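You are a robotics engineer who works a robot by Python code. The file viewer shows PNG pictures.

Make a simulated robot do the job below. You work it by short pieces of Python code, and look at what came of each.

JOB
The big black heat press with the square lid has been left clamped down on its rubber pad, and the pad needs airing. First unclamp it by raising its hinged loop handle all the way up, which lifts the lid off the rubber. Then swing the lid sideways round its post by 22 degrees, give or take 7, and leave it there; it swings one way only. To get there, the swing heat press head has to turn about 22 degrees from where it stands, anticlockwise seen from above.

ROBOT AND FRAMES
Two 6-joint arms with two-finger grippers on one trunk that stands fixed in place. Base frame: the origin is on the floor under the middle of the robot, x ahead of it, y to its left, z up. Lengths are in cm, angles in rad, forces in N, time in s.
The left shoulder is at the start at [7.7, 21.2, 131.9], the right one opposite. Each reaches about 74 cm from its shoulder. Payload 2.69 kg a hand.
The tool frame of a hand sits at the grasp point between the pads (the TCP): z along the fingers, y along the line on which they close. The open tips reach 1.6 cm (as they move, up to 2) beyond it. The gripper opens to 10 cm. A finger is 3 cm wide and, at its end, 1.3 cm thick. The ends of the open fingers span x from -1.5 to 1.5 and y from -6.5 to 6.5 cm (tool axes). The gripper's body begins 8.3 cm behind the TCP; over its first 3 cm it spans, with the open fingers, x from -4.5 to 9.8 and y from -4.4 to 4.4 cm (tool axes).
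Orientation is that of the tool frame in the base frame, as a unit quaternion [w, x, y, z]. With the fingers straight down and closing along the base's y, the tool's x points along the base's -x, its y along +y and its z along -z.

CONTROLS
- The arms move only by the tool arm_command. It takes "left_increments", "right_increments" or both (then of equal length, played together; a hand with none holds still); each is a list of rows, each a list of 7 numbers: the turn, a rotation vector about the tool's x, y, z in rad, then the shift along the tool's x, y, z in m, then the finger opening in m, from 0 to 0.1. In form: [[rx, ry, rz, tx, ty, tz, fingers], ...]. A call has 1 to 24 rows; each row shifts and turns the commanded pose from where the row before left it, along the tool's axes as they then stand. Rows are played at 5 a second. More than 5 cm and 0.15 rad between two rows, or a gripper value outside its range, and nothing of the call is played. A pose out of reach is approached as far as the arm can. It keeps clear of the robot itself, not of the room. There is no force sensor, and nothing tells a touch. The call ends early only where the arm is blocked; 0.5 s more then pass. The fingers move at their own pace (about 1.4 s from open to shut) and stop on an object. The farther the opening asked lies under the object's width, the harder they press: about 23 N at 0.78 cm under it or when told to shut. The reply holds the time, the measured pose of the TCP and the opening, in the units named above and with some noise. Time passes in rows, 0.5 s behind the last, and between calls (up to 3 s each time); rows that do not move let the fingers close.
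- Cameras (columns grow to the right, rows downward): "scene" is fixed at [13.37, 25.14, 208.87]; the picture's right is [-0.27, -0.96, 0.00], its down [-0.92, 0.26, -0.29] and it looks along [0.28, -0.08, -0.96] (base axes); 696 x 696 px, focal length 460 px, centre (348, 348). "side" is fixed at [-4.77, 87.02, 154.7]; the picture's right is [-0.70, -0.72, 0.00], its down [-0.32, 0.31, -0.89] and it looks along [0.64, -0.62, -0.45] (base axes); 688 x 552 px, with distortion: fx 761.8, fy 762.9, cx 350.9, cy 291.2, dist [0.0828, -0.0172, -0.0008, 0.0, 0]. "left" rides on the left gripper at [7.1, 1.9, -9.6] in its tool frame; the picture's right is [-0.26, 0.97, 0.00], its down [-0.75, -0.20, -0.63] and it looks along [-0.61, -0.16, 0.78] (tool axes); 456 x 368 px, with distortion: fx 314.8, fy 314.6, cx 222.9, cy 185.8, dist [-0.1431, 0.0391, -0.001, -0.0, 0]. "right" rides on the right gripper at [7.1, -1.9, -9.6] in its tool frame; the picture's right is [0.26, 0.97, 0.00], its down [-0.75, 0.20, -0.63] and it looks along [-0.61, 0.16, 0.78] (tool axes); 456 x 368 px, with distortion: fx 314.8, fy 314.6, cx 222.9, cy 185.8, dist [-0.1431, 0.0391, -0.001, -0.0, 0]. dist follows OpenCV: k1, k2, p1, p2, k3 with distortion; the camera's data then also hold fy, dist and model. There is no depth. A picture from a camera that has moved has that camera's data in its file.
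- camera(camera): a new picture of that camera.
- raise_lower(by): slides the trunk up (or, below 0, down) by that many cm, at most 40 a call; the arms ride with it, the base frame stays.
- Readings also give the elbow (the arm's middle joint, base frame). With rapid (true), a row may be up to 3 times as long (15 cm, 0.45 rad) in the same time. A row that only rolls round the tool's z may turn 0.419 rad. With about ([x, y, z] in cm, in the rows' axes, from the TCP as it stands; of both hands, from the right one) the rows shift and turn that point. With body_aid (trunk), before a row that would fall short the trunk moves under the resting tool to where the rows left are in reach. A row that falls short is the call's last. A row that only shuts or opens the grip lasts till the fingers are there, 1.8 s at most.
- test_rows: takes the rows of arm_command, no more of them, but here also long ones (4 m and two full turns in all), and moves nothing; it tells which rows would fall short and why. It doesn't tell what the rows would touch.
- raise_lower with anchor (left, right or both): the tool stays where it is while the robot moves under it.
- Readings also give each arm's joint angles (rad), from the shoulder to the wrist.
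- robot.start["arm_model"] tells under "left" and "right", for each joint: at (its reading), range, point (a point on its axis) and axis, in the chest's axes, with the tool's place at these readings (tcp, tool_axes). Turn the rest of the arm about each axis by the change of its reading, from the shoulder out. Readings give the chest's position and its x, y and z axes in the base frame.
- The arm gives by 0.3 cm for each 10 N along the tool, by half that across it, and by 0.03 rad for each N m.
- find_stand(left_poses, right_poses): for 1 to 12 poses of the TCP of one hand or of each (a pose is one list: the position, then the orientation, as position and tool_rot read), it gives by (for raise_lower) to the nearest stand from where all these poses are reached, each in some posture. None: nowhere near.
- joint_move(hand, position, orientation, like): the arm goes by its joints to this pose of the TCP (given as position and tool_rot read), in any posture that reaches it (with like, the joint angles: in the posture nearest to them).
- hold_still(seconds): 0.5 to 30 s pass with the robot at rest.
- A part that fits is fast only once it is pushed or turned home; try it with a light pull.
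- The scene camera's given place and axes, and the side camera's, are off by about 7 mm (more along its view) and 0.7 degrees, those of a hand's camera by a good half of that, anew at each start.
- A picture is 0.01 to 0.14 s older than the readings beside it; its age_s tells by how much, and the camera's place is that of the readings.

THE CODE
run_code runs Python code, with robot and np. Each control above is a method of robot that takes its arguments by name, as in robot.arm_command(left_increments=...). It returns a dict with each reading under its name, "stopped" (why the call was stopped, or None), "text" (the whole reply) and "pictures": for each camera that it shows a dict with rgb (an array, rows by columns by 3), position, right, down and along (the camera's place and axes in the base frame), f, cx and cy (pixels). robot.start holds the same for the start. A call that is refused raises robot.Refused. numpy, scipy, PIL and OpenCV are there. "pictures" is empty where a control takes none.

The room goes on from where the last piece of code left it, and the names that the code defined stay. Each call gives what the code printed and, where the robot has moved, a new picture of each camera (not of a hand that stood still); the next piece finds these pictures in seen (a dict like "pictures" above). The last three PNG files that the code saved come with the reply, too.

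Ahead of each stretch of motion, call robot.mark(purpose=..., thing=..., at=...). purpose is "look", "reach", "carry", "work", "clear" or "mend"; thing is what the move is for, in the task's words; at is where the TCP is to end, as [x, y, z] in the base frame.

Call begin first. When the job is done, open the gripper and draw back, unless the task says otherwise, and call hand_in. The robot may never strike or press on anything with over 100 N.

Request:
begin()

```text
The code runs in /workdir/runs/start0.
t: 0.0
left_position: [24.99, 28.82, 136.83]
left_tool_rot: [0.001, 0.0, 1.0, 0.0]
left_grip_width: 10.01
left_joint angles: [0.4, 2.393, 0.0, 1.937, -0.667, 1.67, -2.777]
left_elbow: [4.46, 41.07, 152.99]
right_position: [27.07, -28.76, 135.13]
right_tool_rot: [0.0, -0.001, 1.0, 0.0]
right_grip_width: 10.01
right_joint angles: [0.283, 2.433, 0.0, 1.936, -0.667, 1.555, -2.826]
right_elbow: [5.87, -39.99, 153.91]
trunk travel left (down, up): [-87.5, 6.5]
chest position: [-0.02, 0.04, 131.75]
chest axes: [[1.0, 0.0, -0.0001], [0.0, 1.0, 0.0], [0.0001, 0.0, 1.0]]
at 0 s; pictures: scene, right, left, side
```

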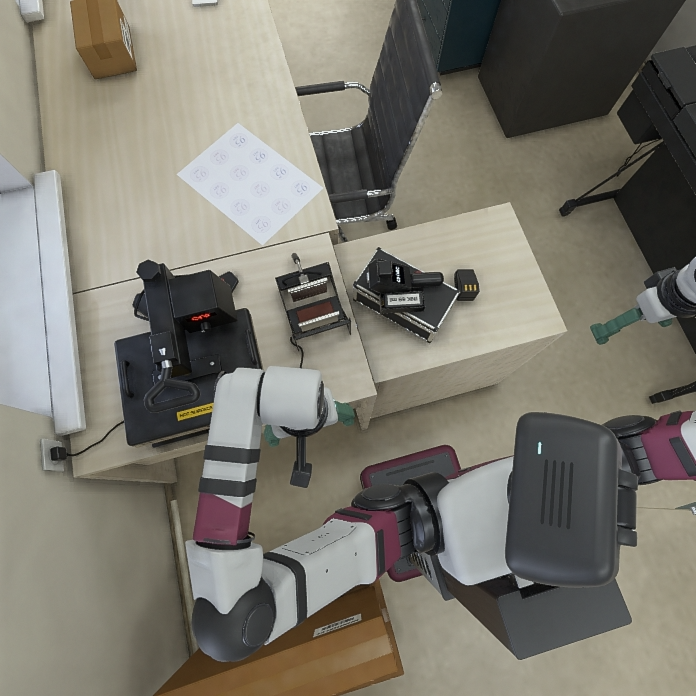

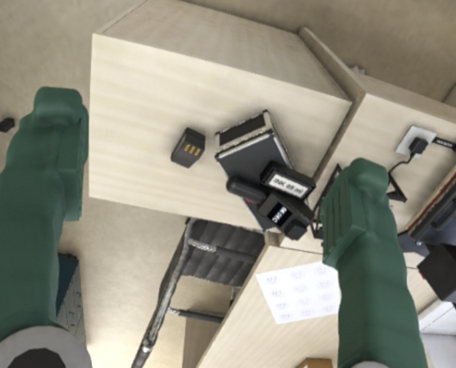

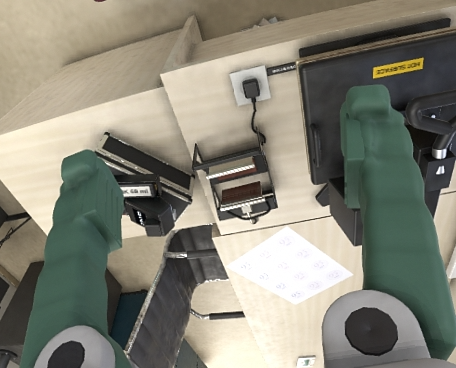

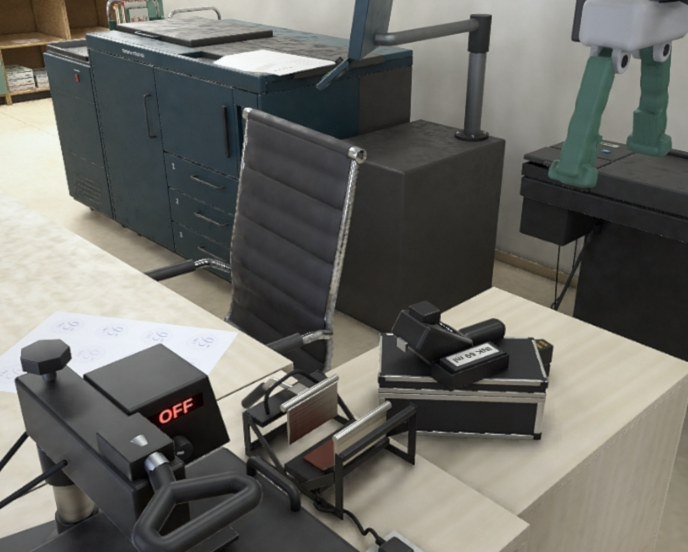

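```python
import numpy as np, cv2
from PIL import Image
S=robot.start
print(S.keys())
for k,p in S['pictures'].items():
    print(k,{a:b for a,b in p.items() if a!='rgb'})
print(S['arm_model'])
def crop(p,box,s,name):
    im=Image.fromarray(p['rgb']).crop(box)
    im=im.resize((im.width*s,im.height*s),Image.BICUBIC)
    a=np.array(im).astype(float)/255
    a=(a**0.6*255).astype(np.uint8)
    a=a.copy()
    for x in range((box[0]//20+1)*20,box[2],20):
        cv2.line(a,(int((x-box[0]+.5)*s),0),(int((x-box[0]+.5)*s),8),(255,255,0),1);cv2.putText(a,str(x),(int((x-box[0])*s)-12,20),0,0.4,(255,255,0),1)
    for y in range((box[1]//20+1)*20,box[3],20):
        cv2.line(a,(0,int((y-box[1]+.5)*s)),(8,int((y-box[1]+.5)*s)),(255,255,0),1);cv2.putText(a,str(y),(10,int((y-box[1])*s)+6),0,0.4,(255,255,0),1)
    Image.fromarray(a).save(name)
P=S['pictures']
crop(P['scene'],(90,240,290,470),5,'a.png')
crop(P['side'],(0,320,330,552),4,'b.png')
crop(P['left'],(280,0,456,260),4,'c.png')
```

```text
dict_keys(['stopped', 'text', 't', 'left_position', 'left_tool_rot', 'left_grip_width', 'left_joint angles', 'left_elbow', 'right_position', 'right_tool_rot', 'right_grip_width', 'right_joint angles', 'right_elbow', 'trunk travel left (down, up)', 'chest position', 'chest axes', 'pictures', 'arm_model'])
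scene {'position': array([ 13.37,  25.14, 208.87]), 'right': array([-0.2728, -0.9621,  0.    ]), 'down': array([-0.9214,  0.2613, -0.2877]), 'along': array([ 0.2768, -0.0785, -0.9577]), 'f': 460.2, 'cx': 348.0, 'cy': 348.0, 'age_s': 0.12}
right {'position': array([ 19.98, -30.59, 144.64]), 'right': array([-2.579e-01,  9.662e-01, -2.000e-04]), 'down': array([0.7505, 0.2004, 0.6298]), 'along': array([ 0.6085,  0.1623, -0.7768]), 'f': 314.8, 'cx': 222.9, 'cy': 185.8, 'fy': 314.6, 'dist': array([-0.1431,  0.0391, -0.001 , -0.    ,  0.    ]), 'model': 'radial', 'age_s': 0.051}
left {'position': array([ 17.86,  30.77, 146.47]), 'right': array([2.585e-01, 9.660e-01, 2.000e-04]), 'down': array([ 0.7504, -0.2009,  0.6297]), 'along': array([ 0.6083, -0.1626, -0.7769]), 'f': 314.8, 'cx': 222.9, 'cy': 185.8, 'fy': 314.6, 'dist': array([-0.1431,  0.0391, -0.001 , -0.    ,  0.    ]), 'model': 'radial', 'age_s': 0.044}
side {'position': array([ -4.77,  87.02, 154.7 ]), 'right': array([-0.6965, -0.7176,  0.    ]), 'down': array([-0.3223,  0.3128, -0.8935]), 'along': array([ 0.6412, -0.6223, -0.4491]), 'f': 761.8, 'cx': 350.9, 'cy': 291.2, 'fy': 762.9, 'dist': array([ 0.0828, -0.0172, -0.0008,  0.    ,  0.    ]), 'model': 'radial', 'age_s': 0.117}
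{'left': {'at': [0.4002, 2.39337, 0.0, 1.93697, -0.66619, 1.66958, -2.77647], 'range': [[-1.15192, 2.96706], [-0.40143, 2.56563], [0.0, 0.0], [0.03491, 2.51327], [-2.86234, 2.86234], [-2.00713, 2.00713], [-3.00197, 3.00197]], 'point': [[6.99, 14.8, 0.01], [7.73, 21.18, 0.15], [6.05, 27.15, 6.15], [4.67, 40.77, 21.17], [12.08, 39.76, 24.07], [24.93, 28.76, 25.65], [24.93, 28.76, 20.15]], 'axis': [[0.0, -0.9553, -0.2955], [0.921, -0.1151, 0.3722], [0.0, 0.0, 0.0], [0.3376, 0.7126, -0.615], [-0.9295, 0.3553, -0.0986], [0.357, 0.9341, 0.0], [-0.0001, 0.0, 1.0]], 'slides': [False, False, False, False, False, False, False], 'tcp': [24.93, 28.76, 5.15], 'tool_axes': [[-1.0, 0.0, -0.0001], [0.0, 1.0, 0.0], [0.0001, 0.0, -1.0]]}, 'right': {'at': [0.28274, 2.43316, 0.0, 1.93627, -0.66706, 1.55596, -2.82604], 'range': [[-1.15192, 2.96706], [-0.40143, 2.56563], [0.0, 0.0], [0.03491, 2.51327], [-2.86234, 2.86234], [-2.00713, 2.00713], [-3.00197, 3.00197]], 'point': [[6.99, -14.8, 0.01], [7.52, -21.2, 0.08], [6.24, -26.87, 6.46], [5.89, -39.87, 22.07], [13.6, -39.13, 24.12], [27.03, -28.74, 23.88], [27.03, -28.74, 18.38]], 'axis': [[0.0, -0.9553, 0.2955], [-0.9603, -0.0824, -0.2666], [0.0, 0.0, 0.0], [-0.2361, 0.7494, 0.6186], [0.95, 0.3118, -0.0152], [-0.3118, 0.9501, 0.0], [-0.0003, -0.0001, -1.0]], 'slides': [False, False, False, False, False, False, False], 'tcp': [27.03, -28.74, 3.38], 'tool_axes': [[-1.0, -0.0016, 0.0003], [-0.0016, 1.0, -0.0001], [-0.0003, -0.0001, -1.0]]}}
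at 0 s; pictures: a.png, b.png, c.png
```

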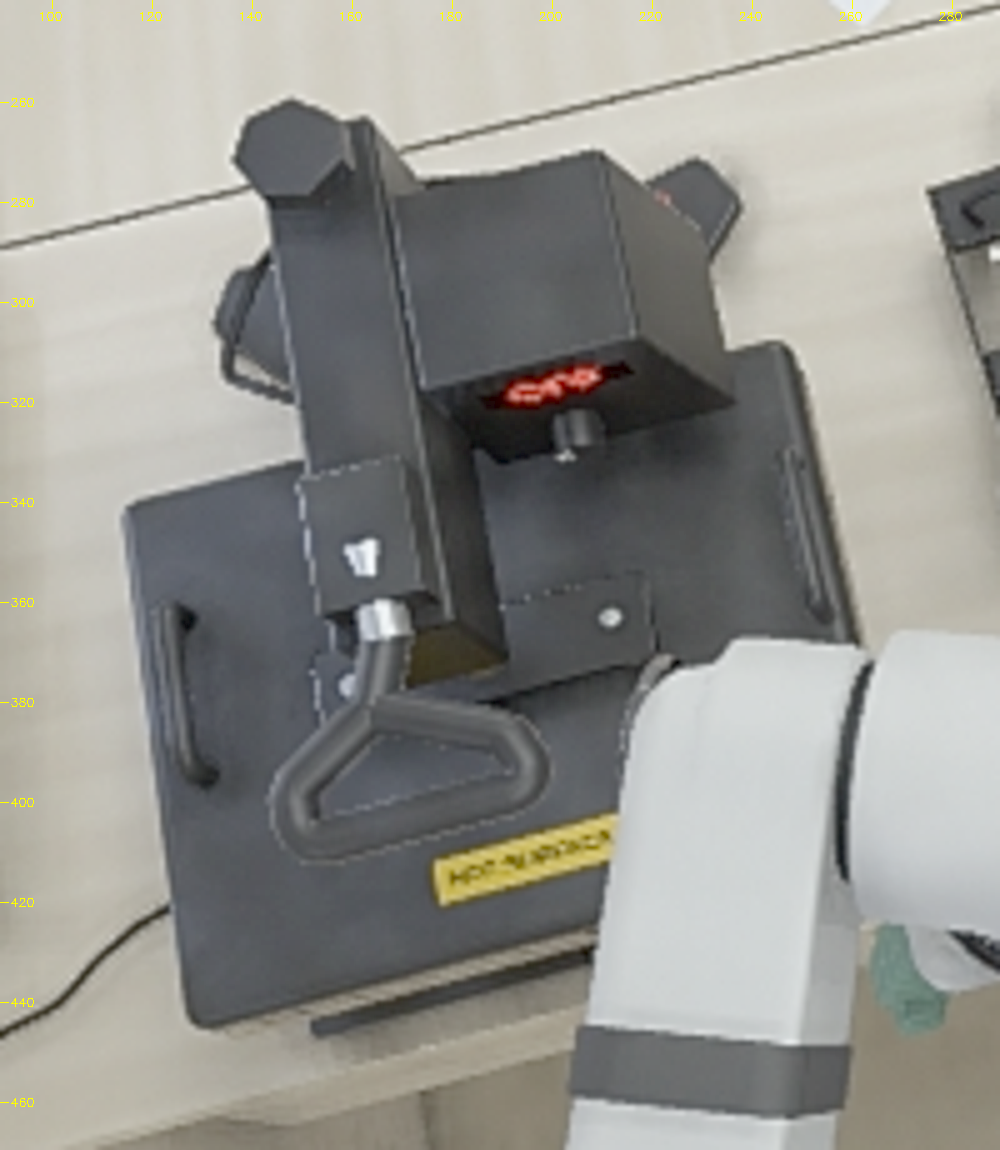

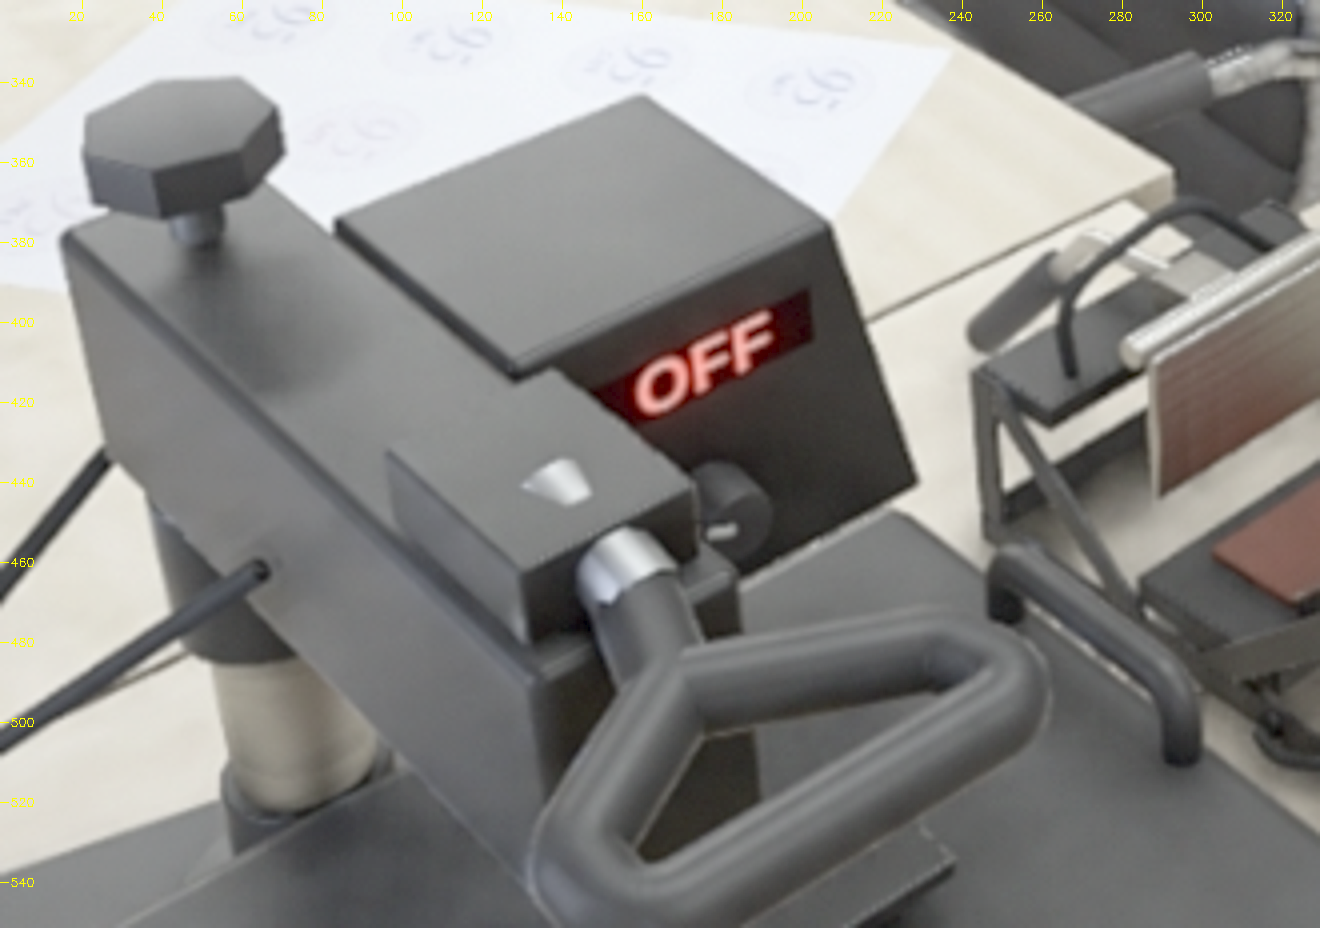

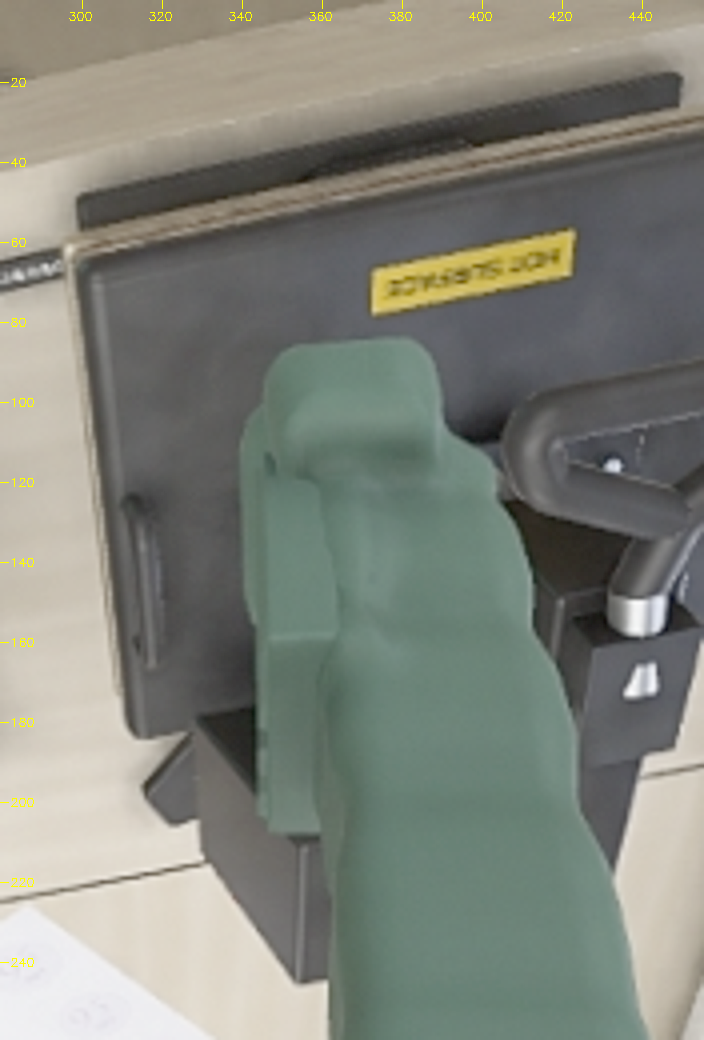

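```python
def ray(p,uv):
    K=np.array([[p['f'],0,p['cx']],[0,p.get('fy',p['f']),p['cy']],[0,0,1.]])
    d=np.array(p.get('dist',np.zeros(5)),float)
    n=cv2.undistortPointsIter(np.array([[uv]],float),K,d,None,None,(3,100,1e-9))[0,0]
    v=n[0]*p['right']+n[1]*p['down']+p['along']
    return np.array(p['position'],float),v/np.linalg.norm(v)
def proj(p,X):
    X=np.atleast_2d(np.array(X,float))-p['position']
    c=np.stack([X@p['right'],X@p['down'],X@p['along']],1)
    K=np.array([[p['f'],0,p['cx']],[0,p.get('fy',p['f']),p['cy']],[0,0,1.]])
    d=np.array(p.get('dist',np.zeros(5)),float)
    return cv2.projectPoints(c,np.zeros(3),np.zeros(3),K,d)[0][:,0]
def tri(obs):
    A=np.zeros((3,3));b=np.zeros(3);R=[]
    for p,uv in obs:
        o,v=ray(p,uv);M=np.eye(3)-np.outer(v,v);A+=M;b+=M@o;R.append((o,M))
    X=np.linalg.solve(A,b)
    return X.round(2),[round(float(np.linalg.norm(M@(X-o))),2) for o,M in R]
def onz(p,uv,z):
    o,v=ray(p,uv);return o+v*(z-o[2])/v[2]
sc=lambda X,Y:(P['scene'],(90+X/5-.5,240+Y/5-.5))
sd=lambda X,Y:(P['side'],(X/4-.5,320+Y/4-.5))
lf=lambda X,Y:(P['left'],(280+X/4-.5,Y/4-.5))
pts={
'knob top':[sc(293,148),sd(183,122)],
'blk RL':[sc(298,480),sd(388,452),lf(674,748)],
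'blk RR':[sc(403,456),sd(553,368),lf(577,765)],
'blk FL':[sc(316,620),sd(524,573),lf(700,628)],
'blk FR':[sc(422,592),sd(693,482),lf(590,645)],
'shiny':[sc(362,556),sd(560,482),lf(642,680)],
'box FR':[sc(637,338),sd(830,224)],
'box RR':[sc(600,152),sd(643,95),lf(300,982)],
'box FL':[sc(422,390),sd(515,372)],
'box FR low':[sc(735,402),sd(918,483),lf(197,717)],
'lid RR':[sc(785,342),sd(900,510),lf(133,737)],
'junction':[sc(375,712),sd(675,680),lf(700,505)],
'loop R':[sc(530,768),sd(1000,665),lf(528,450)],
'loop L':[sc(298,820),sd(600,870)],
'collar':[sc(383,620),sd(625,570),lf(638,612)],
'sticker FR':[lf(373,316),sc(635,810)],
'sticker L far':[lf(575,276),sc(433,862)],
'sticker L near':[lf(575,229),sc(442,907)],
'lid handle R near':[sc(822,612),sd(1182,755),lf(135,505)],
'beam FR top':[sc(445,620),sd(735,575),lf(555,605)],
}
for k,o in pts.items(): print(k,*tri(o), '| sc+sd' ,tri(o[:2])[0])
```

```text
knob top [ 75.39  58.36 107.8 ] [0.53, 0.53] | sc+sd [ 75.39  58.36 107.8 ]
blk RL [ 59.23  60.89 106.33] [0.5, 0.26, 0.46] | sc+sd [ 58.93  61.03 106.34]
blk RR [ 58.99  56.15 106.53] [0.59, 0.42, 0.27] | sc+sd [ 58.89  56.19 106.42]
blk FL [ 52.4   60.91 106.41] [0.71, 0.27, 0.7] | sc+sd [ 51.84  61.17 106.65]
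blk FR [ 52.33  56.13 106.41] [0.63, 0.39, 0.48] | sc+sd [ 51.95  56.34 106.6 ]
shiny [ 54.69  58.55 106.52] [0.56, 0.32, 0.44] | sc+sd [ 54.38  58.7  106.58]
box FR [ 62.96  44.89 103.9 ] [0.5, 0.5] | sc+sd [ 62.96  44.89 103.9 ]
box RR [ 73.48  44.74 104.06] [0.68, 0.54, 0.31] | sc+sd [ 73.4   44.8  103.91]
box FL [ 63.05  55.43 103.83] [0.38, 0.38] | sc+sd [ 63.05  55.43 103.83]
box FR low [63.19 42.46 93.08] [0.64, 0.4, 0.43] | sc+sd [63.02 42.54 92.95]
lid RR [68.4 39.8 87.6] [0.73, 0.49, 0.48] | sc+sd [68.18 39.93 87.49]
junction [ 47.35  59.88 105.53] [0.6, 0.36, 0.28] | sc+sd [ 47.39  59.82 105.24]
loop R [ 43.51  53.42 104.48] [0.79, 0.33, 0.66] | sc+sd [ 43.09  53.6  104.53]
loop L [ 43.45  64.1  105.04] [0.51, 0.51] | sc+sd [ 43.45  64.1  105.04]
collar [ 51.87  58.52 105.38] [0.64, 0.34, 0.51] | sc+sd [ 51.54  58.67 105.43]
sticker FR [41.96 51.12 94.78] [0.15, 0.15] | sc+sd [41.96 51.12 94.78]
sticker L far [43.17 62.   91.84] [0.51, 0.51] | sc+sd [43.17 62.   91.84]
sticker L near [40.92 61.96 91.64] [0.62, 0.62] | sc+sd [40.92 61.96 91.64]
lid handle R near [52.11 41.08 88.17] [0.67, 0.29, 0.56] | sc+sd [51.85 41.15 88.04]
beam FR top [ 51.62  55.85 103.94] [0.69, 0.22, 0.73] | sc+sd [ 51.07  56.14 104.16]
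at 0 s; pictures: none, as the robot has not moved
```

```python
crop(P['scene'],(0,150,400,500),3,'a.png')
crop(P['side'],(80,400,280,552),6,'b.png')
crop(P['scene'],(135,320,215,420),12,'c.png')
s0=P['scene'];d0=P['side'];l0=P['left'];r0=P['right']
print('table corner', tri([(s0,(376,395)),(d0,(529,524)),(l0,(160,75))]))
print('far table corner', tri([(s0,(337,229)),(d0,(292,362)),(l0,(213,237))]))
print('paper', tri([(s0,(323,187)),(d0,(237,332)),(l0,(228,265))]))
print('low table', tri([(s0,(510,202)),(d0,(493,287)),(r0,(89,196))]))
for uv in [(75,292),(72,478),(45,170),(33,0)]: print(uv,onz(s0,uv,75))
for z in (80,90,100):
  for uv in [(57,171),(84,430),(35,178),(55,432)]: print(z,uv,onz(s0,uv,z))
```

```text
table corner (array([36.99, 10.53, 75.77]), [1.24, 0.4, 0.92])
far table corner (array([92.75,  7.2 , 76.15]), [1.06, 0.76, 0.37])
paper (array([109.66,   7.73,  75.85]), [1.22, 0.86, 0.42])
low table (array([ 89.68, -53.96,  72.48]), [1.61, 0.92, 1.23])
(75, 292) [93.27671461 91.9437317  75.        ]
(72, 478) [36.57903484 98.88298628 75.        ]
(45, 170) [141.92263933  96.92693636  75.        ]
(33, 0) [223.23095844  94.31384285  75.        ]
80 (57, 171) [135.64305434  90.46429774  80.        ]
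80 (84, 430) [47.74304236 91.55466493 80.        ]
80 (35, 178) [134.86718349  97.69163401  80.        ]
80 (55, 432) [49.38265497 99.35143584 80.        ]
90 (57, 171) [126.15496135  85.39529039  90.        ]
90 (84, 430) [45.07577749 86.40104773 90.        ]
90 (35, 178) [125.4392962   92.06180286  90.        ]
90 (55, 432) [46.58816013 93.59280809 90.        ]
100 (57, 171) [116.66686836  80.32628304 100.        ]
100 (84, 430) [ 42.40851262  81.24743052 100.        ]
100 (35, 178) [116.01140891  86.43197171 100.        ]
100 (55, 432) [ 43.79366529  87.83418034 100.        ]
at 0 s; pictures: a.png, b.png, c.png
```

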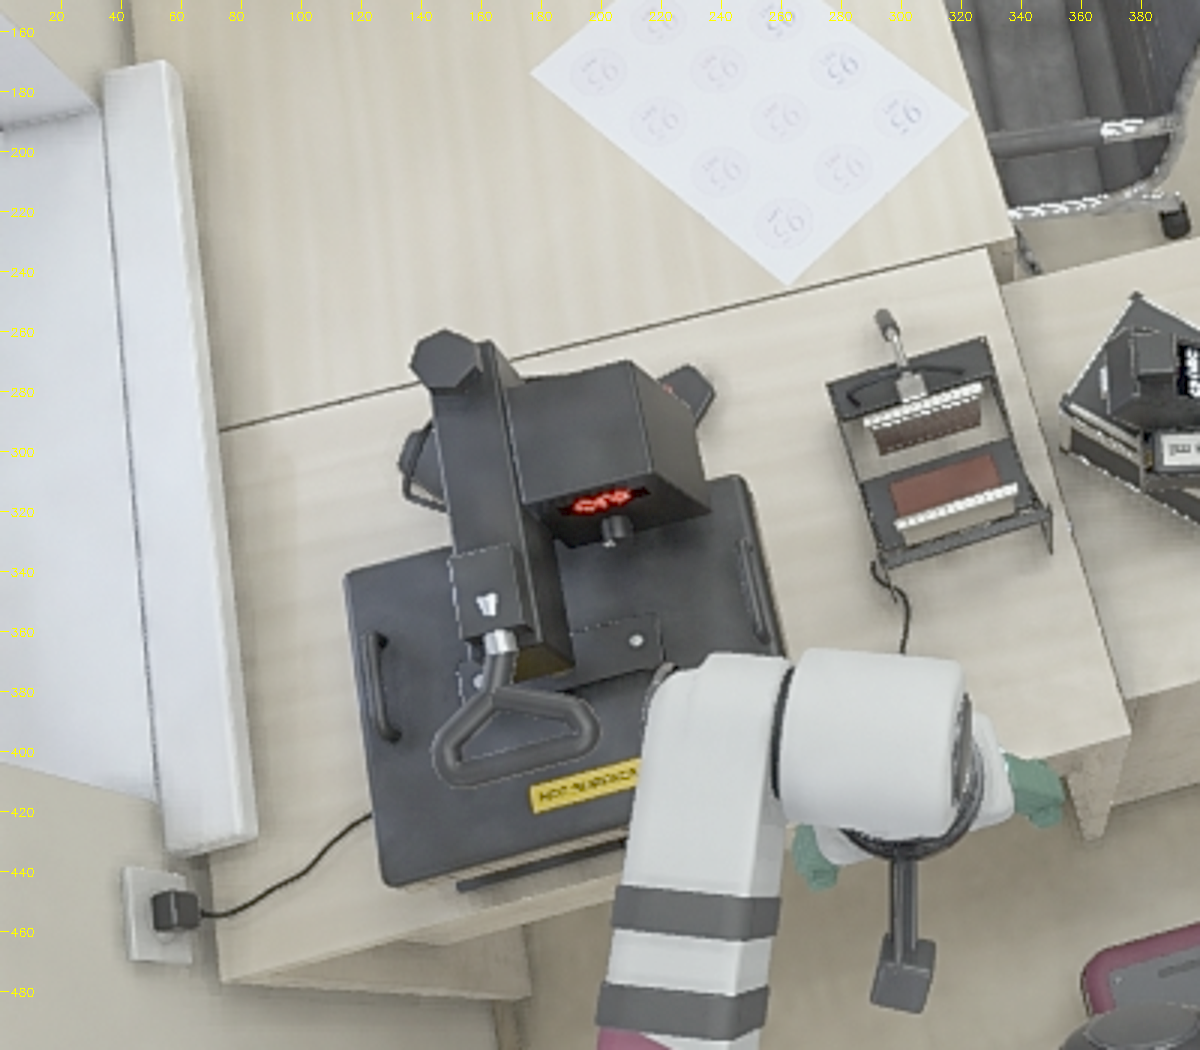

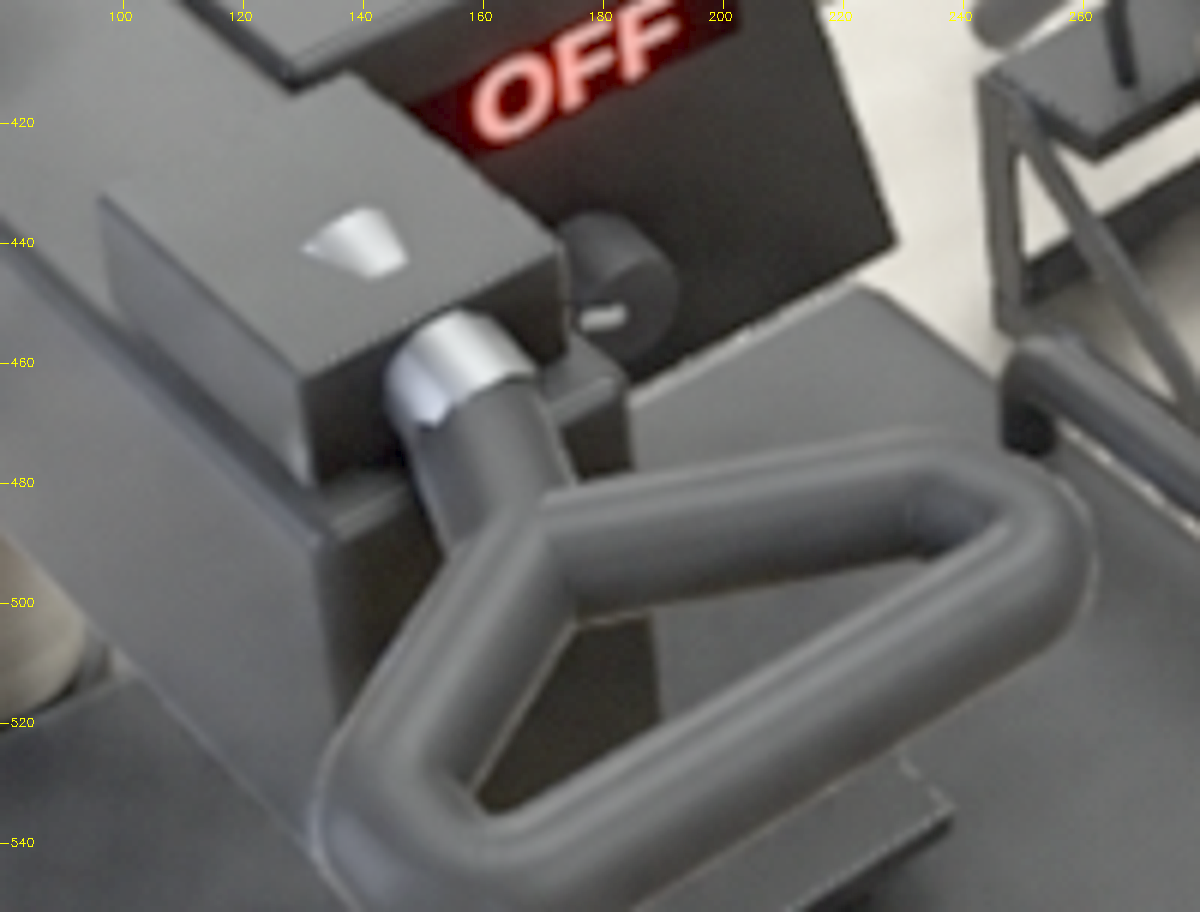

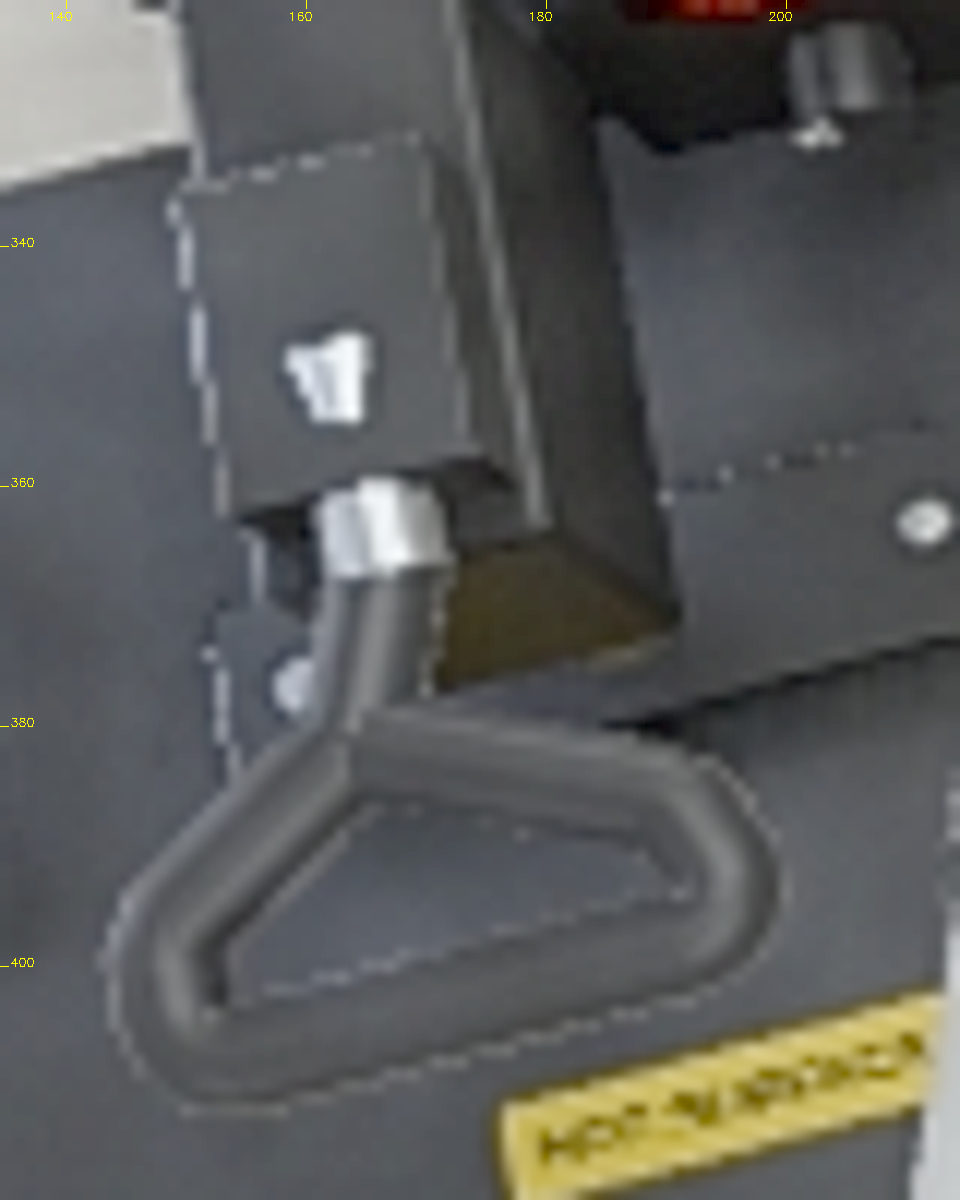

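```python
from scipy.optimize import least_squares
from scipy.spatial.transform import Rotation as Rot
sc2=lambda X,Y:(135+X/12-.5,320+Y/12-.5)
sd2=lambda X,Y:(80+X/6-.5,400+Y/6-.5)
OBS={
'knob':{'scene':sc(293,148)[1],'side':sd(183,122)[1]},
'bRL':{'scene':sc2(172,192),'side':sd2(100,197),'left':lf(674,748)[1]},
'bRR':{'scene':sc2(422,135),'side':sd2(347,70),'left':lf(577,765)[1]},
'bFL':{'scene':sc2(222,518),'side':sd2(303,380),'left':lf(700,628)[1]},
'bFR':{'scene':sc2(470,456),'side':sd2(562,245),'left':lf(590,645)[1]},
'shiny':{'scene':sc2(332,378),'side':sd2(360,243),'left':lf(642,680)[1]},
'boxFR':{'scene':sc(637,338)[1],'side':sd(830,224)[1]},
'boxRR':{'scene':sc(600,152)[1],'side':sd(643,95)[1],'left':lf(300,982)[1]},
'boxFL':{'scene':sc(422,390)[1],'side':sd(515,372)[1]},
'boxlow':{'scene':sc(735,402)[1],'side':sd(918,483)[1],'left':lf(197,717)[1]},
'tc':{'scene':(376,394.5),'side':(529,524),'left':(160,75)},
'ftc':{'scene':(337.5,228.5),'side':(292.5,362),'left':(213,237)},
'paper':{'scene':(322.5,187),'side':(237,332),'left':(228,265),'right':(256,275)},
'lowt':{'scene':(510,202),'side':(493,287),'right':(89,196)},
'lowt2':{'scene':(567,330),'right':(93,34)},
'paper2':{'scene':(262.5,245),'left':(287,226)},
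'paper3':{'scene':(176.5,174),'left':(354,274)},
'paper4':{'scene':(238,123),'left':(294,304),'right':(277,324)},
}
def adj(p,d):
    q=dict(p);R=Rot.from_rotvec(d[3:]).as_matrix()
    q['position']=p['position']+d[:3]
    for k in('right','down','along'):q[k]=R@p[k]
    return q
names=['scene','side','left','right']
sig={'scene':(.5,.008),'side':(.5,.008),'left':(.25,.005),'right':(.25,.005)}
keys=list(OBS)
X0=np.array([tri([(P[c],uv) for c,uv in OBS[k].items()])[0] for k in keys])
def res(x):
    C={c:adj(P[c],x[6*i:6*i+6]) for i,c in enumerate(names)};X=x[24:].reshape(-1,3);r=[]
    for i,c in enumerate(names): r+=list(x[6*i:6*i+3]/sig[c][0])+list(x[6*i+3:6*i+6]/sig[c][1])
    for k,Xk in zip(keys,X):
        for c,uv in OBS[k].items(): r+=list((proj(C[c],Xk)[0]-uv)/0.6)
    z=lambda k:X[keys.index(k),2]
    r+=[(z('paper')-z(k))/.1 for k in('paper2','paper3','paper4','ftc')]+[(z('lowt')-z('lowt2'))/.1]
    return np.array(r)
o=least_squares(res,np.r_[np.zeros(24),X0.ravel()],loss='soft_l1')
D={c:o.x[6*i:6*i+6] for i,c in enumerate(names)}
C={c:adj(P[c],D[c]) for c in names}
for c in names:print(c,D[c].round(3))
for k,Xk in zip(keys,o.x[24:].reshape(-1,3)):print(k,Xk.round(2),[np.abs(proj(C[c],Xk)[0]-uv).max().round(1) for c,uv in OBS[k].items()])
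# bar as cylinder tangent to silhouette rays
sil=[('scene',sc2(300,990)),('scene',sc2(620,908)),('scene',sc2(330,1098)),('scene',sc2(650,1010)),
('side',sd2(560,793)),('side',sd2(900,585)),('side',sd2(680,898)),('side',sd2(1000,675)),
('left',lf(600,433)[1]),('left',lf(695,413)[1]),('left',lf(580,382)[1]),('left',lf(695,358)[1])]
def rb(x):
    c=np.array([x[0],58.5,x[1]]);a=np.array([x[2],1,0.]);r=[]
    for cn,uv in sil:
        o_,v=ray(C[cn],uv);n=np.cross(v,a);n/=np.linalg.norm(n);r.append(abs((c-o_)@n)-x[3])
    return r
ob=least_squares(rb,[42,105,0,1.1]);print('bar',ob.x,np.round(ob.fun,2))
for nm,ob_ in {'junction':[(C['scene'],sc2(355,745)),(C['side'],sd2(540,560))],'collar end':[(C['scene'],sc2(385,565)),(C['side'],sd2(475,410))]}.items():print(nm,tri(ob_))
```

```text
scene [-0.045  0.045 -0.117 -0.002 -0.014  0.005]
side [ 0.379  0.193 -0.135  0.001  0.    -0.002]
left [-0.104 -0.043  0.228 -0.003  0.001  0.   ]
right [ 0.032 -0.014 -0.119 -0.     0.006  0.   ]
knob [ 76.91  58.47 107.33] [np.float64(0.4), np.float64(0.2)]
bRL [ 60.2   61.11 105.81] [np.float64(0.4), np.float64(0.3), np.float64(0.3)]
bRR [ 60.04  56.41 106.08] [np.float64(1.0), np.float64(0.2), np.float64(1.0)]
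bFL [ 53.48  61.09 105.73] [np.float64(0.6), np.float64(0.2), np.float64(0.8)]
bFR [ 53.35  56.28 105.83] [np.float64(0.4), np.float64(0.2), np.float64(0.4)]
shiny [ 55.63  58.74 105.99] [np.float64(0.3), np.float64(0.1), np.float64(0.1)]
boxFR [ 64.41  44.81 103.29] [np.float64(0.1), np.float64(0.1)]
boxRR [ 74.94  44.8  103.38] [np.float64(0.4), np.float64(0.2), np.float64(0.2)]
boxFL [ 64.45  55.43 103.2 ] [np.float64(0.4), np.float64(0.2)]
boxlow [64.54 42.42 92.14] [np.float64(0.4), np.float64(0.1), np.float64(0.1)]
tc [38.2   9.78 74.2 ] [np.float64(0.3), np.float64(0.1), np.float64(0.5)]
ftc [95.27  6.27 74.54] [np.float64(0.3), np.float64(0.1), np.float64(0.4)]
paper [112.42   7.01  74.56] [np.float64(0.3), np.float64(0.1), np.float64(1.4), np.float64(0.1)]
lowt [ 91.71 -55.07  70.96] [np.float64(0.4), np.float64(0.1), np.float64(0.3)]
lowt2 [ 42.27 -54.88  70.96] [np.float64(0.4), np.float64(0.2)]
paper2 [96.08 31.58 74.57] [np.float64(0.2), np.float64(0.3)]
paper3 [131.33  54.39  74.57] [np.float64(0.2), np.float64(0.3)]
paper4 [147.12  29.26  74.57] [np.float64(0.5), np.float64(1.9), np.float64(0.1)]
bar [ 4.33854267e+01  1.03483917e+02 -1.24213408e-02  1.04993905e+00] [ 0.04 -0.1   0.02  0.05 -0.02 -0.03  0.17 -0.05  0.04  0.07 -0.08 -0.11]
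junction (array([ 48.7 ,  59.89, 104.24]), [0.07, 0.07])
collar end (array([ 52.16,  58.79, 104.49]), [0.06, 0.06])
at 0 s; pictures: none, as the robot has not moved
```

```python
AM=S['arm_model']['left']
q0=np.array(AM['at']);PT=np.array(AM['point']);AX=np.array(AM['axis']);RG=np.array(AM['range'])
def fk(q,chest=np.array([-0.02,0.04,131.75])):
    R=np.eye(3);t=np.zeros(3);pts=[]
    for i in range(7):
        pts.append(R@PT[i]+t+chest)
        if i==2: continue
        Ri=Rot.from_rotvec(AX[i]/np.linalg.norm(AX[i])*(q[i]-q0[i])).as_matrix()
        t=t+R@(PT[i]-Ri@PT[i]);R=R@Ri
    return R@np.array(AM['tcp'])+t+chest,R@np.array(AM['tool_axes']).T,np.array(pts)
idx=[0,1,3,4,5,6]
def ik(p,R,qs,chest=np.array([-0.02,0.04,131.75])):
    def f(x):
        q=np.zeros(7);q[idx]=x;pp,RR,_=fk(q,chest)
        return np.r_[pp-p,20*Rot.from_matrix(RR@R.T).as_rotvec()]
    o=least_squares(f,np.clip(qs[idx],RG[idx,0]+1e-4,RG[idx,1]-1e-4),bounds=(RG[idx,0],RG[idx,1]))
    q=np.zeros(7);q[idx]=o.x
    return q,np.linalg.norm(o.fun)
Rz=lambda d:Rot.from_euler('z',d,degrees=True).as_matrix()
Ry=lambda d:Rot.from_euler('y',d,degrees=True).as_matrix()
def Rtool(pitch,side,yaw=0):
    x=np.array([0,side,0.]);z=np.array([1.,0,0]);y=np.cross(z,x)
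    return Rz(yaw)@Ry(pitch)@np.stack([x,y,z],1)
PIV=np.array([56.7,58.75,104.8]);BAR=np.array([43.4,58.75,103.5]);POST=np.array([76.9,58.5,0])
barat=lambda a:PIV+Ry(a)@(BAR-PIV)
from scipy.spatial.transform import Slerp
p0,R0,_=fk(q0)
for dz in (0,-10):
 ch=np.array([-0.02,0.04,131.75+dz])
 for side in (1,-1):
  print('dz',dz,'side',side)
  R1=Rtool(10,side);p1=BAR-8*R1[:,2];q=q0.copy()
  sl=Slerp([0,1],Rot.from_matrix([R0,R1]))
  for t in np.linspace(0,1,13)[1:]:
    q,e=ik(p0+[0,0,dz]+(p1-p0-[0,0,dz])*t,sl(t).as_matrix(),q,ch)
    if round(t*12)%3==0:print(' app',round(t,2),q.round(2),round(e,2),fk(q,ch)[2][3].round(0))
  for a in (0,20,40,60,80,100):
    q,e=ik(barat(a),Rtool(10+a*.4,side),q,ch);print(' lift',a,q.round(2),round(e,2),fk(q,ch)[2][3].round(0))
  q,e=ik(POST+Rz(22)@(barat(100)-POST),Rtool(50,side,22),q,ch);print(' swing',q.round(2),round(e,2),fk(q,ch)[2][3].round(0))
```

```text
dz 0 side 1
 app 0.25 [ 0.66  1.84  0.    2.2  -1.34  1.91 -2.73] 2.29 [ 11.  48. 141.]
 app 0.5 [-0.17  2.32  0.    2.51 -2.17  1.12 -2.35] 6.27 [ 11.  42. 151.]
 app 0.75 [-0.57  2.02  0.    2.26 -2.86  0.92 -2.55] 7.61 [ 11.  48. 143.]
 app 1.0 [-0.63  1.67  0.    1.35 -2.86 -0.43 -3.  ] 10.42 [  5.  50. 134.]
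 lift 0 [-0.53  1.68  0.    1.51 -2.86 -0.15 -3.  ] 11.14 [  6.  50. 134.]
 lift 20 [-0.56  1.81  0.    1.51 -2.86 -0.16 -3.  ] 7.29 [  7.  49. 138.]
 lift 40 [-0.57  1.94  0.    1.5  -2.86 -0.18 -3.  ] 4.25 [  9.  49. 141.]
 lift 60 [-0.61  2.1   0.    1.47 -2.86 -0.2  -2.94] 4.4 [ 12.  47. 144.]
 lift 80 [-1.15  2.57  0.    0.96 -2.29 -0.61 -2.96] 2.43 [ 23.  41. 144.]
 lift 100 [-1.15  2.57  0.    0.92 -2.3  -0.64 -2.94] 7.11 [ 23.  41. 144.]
 swing [-0.9   2.57  0.    1.34 -2.05 -0.21 -3.  ] 8.68 [ 22.  39. 148.]
dz 0 side -1
 app 0.25 [ 0.5   1.82  0.    1.86 -1.11  1.8  -2.35] 6.26 [ 11.  49. 140.]
 app 0.5 [-0.25  1.78  0.    1.33 -0.72  1.28 -3.  ] 10.99 [  8.  50. 137.]
 app 0.75 [-0.54  1.52  0.    1.46 -0.54  0.55 -3.  ] 9.62 [  3.  50. 130.]
 app 1.0 [-0.46  1.17  0.    1.41 -0.49  0.19 -3.  ] 8.37 [  0.  47. 121.]
 lift 0 [-0.21  1.04  0.    1.21 -0.65  0.29 -3.  ] 5.55 [  5.  46. 117.]
 lift 20 [-0.25  1.17  0.    1.25 -0.56  0.34 -3.  ] 2.43 [  4.  48. 120.]
 lift 40 [-0.24  1.3   0.    1.24 -0.62  0.41 -2.85] 0.0 [  5.  49. 124.]
 lift 60 [ 0.02  1.37  0.    1.07 -1.11  0.68 -2.39] 0.0 [ 10.  49. 126.]
 lift 80 [ 0.46  1.28  0.    0.81 -1.55  1.04 -2.27] 0.0 [ 17.  48. 126.]
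 lift 100 [ 1.    1.14  0.    0.26 -1.99  1.19 -2.48] 0.0 [ 26.  44. 131.]
 swing [ 0.76  1.08  0.    1.04 -2.34  1.32 -1.46] 0.0 [ 24.  44. 126.]
dz -10 side 1
 app 0.25 [ 0.75  1.83  0.    2.13 -1.3   1.99 -2.77] 1.84 [ 11.  48. 132.]
 app 0.5 [ 0.29  2.06  0.    2.4  -1.81  1.5  -2.82] 7.4 [  9.  46. 136.]
 app 0.75 [-0.54  2.31  0.    2.47 -2.86  1.23 -2.21] 9.43 [ 15.  43. 138.]
 app 1.0 [-0.57  1.74  0.    1.1  -2.86 -0.79 -3.  ] 8.63 [  6.  50. 126.]
 lift 0 [-0.48  1.8   0.    1.39 -2.86 -0.31 -3.  ] 6.67 [  8.  50. 127.]
 lift 20 [-0.5   1.91  0.    1.35 -2.86 -0.38 -3.  ] 3.42 [  9.  49. 130.]
 lift 40 [-0.54  2.05  0.    1.3  -2.82 -0.42 -3.  ] 0.98 [ 11.  47. 133.]
 lift 60 [-0.72  2.33  0.    1.14 -2.74 -0.55 -2.8 ] 0.0 [ 16.  44. 137.]
 lift 80 [-1.03  2.57  0.    0.75 -2.61 -0.83 -2.62] 0.71 [ 23.  40. 136.]
 lift 100 [-0.97  2.57  0.    0.83 -2.65 -0.76 -2.6 ] 6.02 [ 22.  40. 137.]
 swing [-0.68  2.57  0.    1.33 -2.86 -0.3  -2.22] 8.33 [ 19.  39. 141.]
dz -10 side -1
 app 0.25 [ 0.6   1.82  0.    1.8  -1.08  1.88 -2.35] 5.63 [ 11.  49. 131.]
 app 0.5 [-0.05  1.83  0.    1.19 -0.75  1.53 -2.96] 11.19 [ 10.  49. 129.]
 app 0.75 [-0.32  1.63  0.    1.05 -0.43  1.17 -3.  ] 11.07 [  7.  50. 123.]
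 app 1.0 [-0.37  1.39  0.    1.07 -0.21  0.77 -3.  ] 9.42 [  4.  50. 117.]
 lift 0 [-0.27  1.28  0.    1.31 -0.41  0.3  -3.  ] 4.74 [  5.  49. 113.]
 lift 20 [-0.33  1.45  0.    1.31 -0.26  0.38 -3.  ] 2.93 [  5.  50. 118.]
 lift 40 [-0.45  1.68  0.    1.36 -0.06  0.37 -3.  ] 1.25 [  6.  50. 125.]
 lift 60 [ 0.05  1.6   0.    1.08 -1.01  0.79 -2.27] 0.0 [ 10.  50. 123.]
 lift 80 [ 0.72  1.38  0.    0.74 -1.66  1.26 -2.21] 0.0 [ 19.  48. 122.]
 lift 100 [ 1.39  1.21  0.    0.03 -2.26  1.28 -2.51] 0.4 [ 27.  43. 130.]
 swing [ 1.58  1.04  0.    0.03 -2.71  1.29 -1.91] 4.04 [ 30.  38. 132.]
at 0 s; pictures: none, as the robot has not moved
```

```python
rng=np.random.default_rng(0)
def allik(p,R,ch,n=25):
    out=[]
    for _ in range(n):
        q,e=ik(p,R,rng.uniform(RG[:,0],RG[:,1]),ch)
        if e<.02 and not any(np.abs(q-o).max()<.05 for o in out):out.append(q)
    return out
def margin(q): return min((q[idx]-RG[idx,0]).min(),(RG[idx,1]-q[idx]).min())
for dz in (0,-12,-24):
 ch=np.array([-0.02,0.04,131.75+dz])
 for side in (1,-1):
  for pa,pb in ((15,45),(30,45)):
   for q in allik(BAR,Rtool(pa,side),ch):
    qs=[q];es=[]
    for a in range(10,101,10):
        q,e=ik(barat(a),Rtool(pa+(pb-pa)*a/100,side),q,ch);qs.append(q);es.append(e)
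    for s in(11,22):
        q,e=ik(POST+Rz(s)@(barat(100)-POST),Rtool(pb,side,s),q,ch);qs.append(q);es.append(e)
    qs=np.array(qs)
    print(dz,side,pa,pb,'start',qs[0].round(2),'top',qs[10].round(2),'end',qs[-1].round(2),'err',round(max(es),1),'marg',round(min(map(margin,qs)),2),'min|q6|',np.abs(qs[:,5]).min().round(2),'elb',fk(qs[0],ch)[2][3].round(0))
```

```text
0 1 15 45 start [-0.2   0.95  0.    1.11 -0.21  0.48 -0.45] top [ 0.84  1.16  0.    0.43 -1.83  1.13  0.72] end [ 0.68  1.1   0.    1.14 -2.33  1.23  1.74] err 0.0 marg 0.39 min|q6| 0.37 elb [  5.  45. 115.]
0 1 30 45 start [-0.19  1.09  0.    1.09 -0.75  0.49  0.18] top [ 0.84  1.16  0.    0.43 -1.83  1.13  0.72] end [ 0.68  1.1   0.    1.14 -2.33  1.23  1.74] err 0.0 marg 0.39 min|q6| 0.48 elb [  5.  47. 118.]
0 1 30 45 start [-0.27  1.25  0.    1.55  1.59 -0.27 -1.94] top [ 0.74  1.1   0.    1.02  1.12 -1.23 -1.86] end [ 0.65  0.87  0.    1.47  0.53 -1.42 -1.14] err 0.0 marg 0.59 min|q6| 0.26 elb [  5.  49. 123.]
0 -1 15 45 start [-0.2   0.95  0.    1.11 -0.21  0.48  2.7 ] top [ 0.74  1.1   0.    1.02  1.12 -1.23  1.28] end [ 0.65  0.87  0.    1.47  0.53 -1.42  2.  ] err 2.4 marg 0.0 min|q6| 0.19 elb [  5.  45. 115.]
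0 -1 30 45 start [-0.19  1.09  0.    1.09 -0.75  0.49 -2.96] top [ 0.84  1.16  0.    0.43 -1.83  1.13 -2.42] end [ 0.68  1.1   0.    1.14 -2.33  1.23 -1.4 ] err 0.0 marg 0.04 min|q6| 0.48 elb [  5.  47. 118.]
0 -1 30 45 start [-0.27  1.25  0.    1.55  1.6  -0.27  1.2 ] top [ 0.74  1.1   0.    1.02  1.12 -1.23  1.28] end [ 0.65  0.87  0.    1.47  0.53 -1.42  2.  ] err 0.0 marg 0.59 min|q6| 0.26 elb [  5.  49. 123.]
-12 1 15 45 start [-0.64  1.66  0.    1.73  1.56  0.36 -1.53] top [-1.15  2.5   0.    0.77  0.63  0.78  0.37] end [-0.84  2.57  0.    1.14  0.01  0.39  1.17] err 2.2 marg 0.0 min|q6| 0.36 elb [  4.  50. 122.]
-12 1 15 45 start [-0.49  1.69  0.    1.33 -2.58 -0.42  2.7 ] top [-0.98  2.54  0.    0.97 -2.08 -0.49  3.  ] end [-0.84  2.57  0.    1.14  0.01  0.39  1.17] err 8.7 marg 0.0 min|q6| 0.17 elb [  6.  50. 123.]
-12 1 30 45 start [-1.05  2.2   0.    1.21 -2.06 -0.64  2.71] top [-0.98  2.54  0.    0.97 -2.08 -0.49  3.  ] end [-0.84  2.57  0.    1.14  0.01  0.39  1.17] err 8.7 marg 0.0 min|q6| 0.17 elb [ 15.  46. 131.]
-12 -1 15 45 start [-0.49  1.69  0.    1.33 -2.58 -0.42 -0.44] top [-0.96  2.57  0.    0.78 -2.6  -0.77  0.52] end [-0.64  2.57  0.    1.34 -2.86 -0.24  0.9 ] err 7.5 marg 0.0 min|q6| 0.24 elb [  6.  50. 123.]
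-12 -1 15 45 start [-0.64  1.66  0.    1.73  1.56  0.36  1.62] top [-1.06  2.47  0.    1.09  1.02  0.54  3.  ] end [-0.68  2.57  0.    1.58  1.3  -0.08  3.  ] err 4.4 marg 0.0 min|q6| 0.08 elb [  4.  50. 122.]
-12 -1 30 45 start [-1.05  2.2   0.    1.21 -2.06 -0.64 -0.43] top [-0.96  2.57  0.    0.78 -2.6  -0.77  0.52] end [-0.64  2.57  0.    1.34 -2.86 -0.24  0.9 ] err 7.5 marg 0.0 min|q6| 0.24 elb [ 15.  46. 131.]
at 0 s; pictures: none, as the robot has not moved
```

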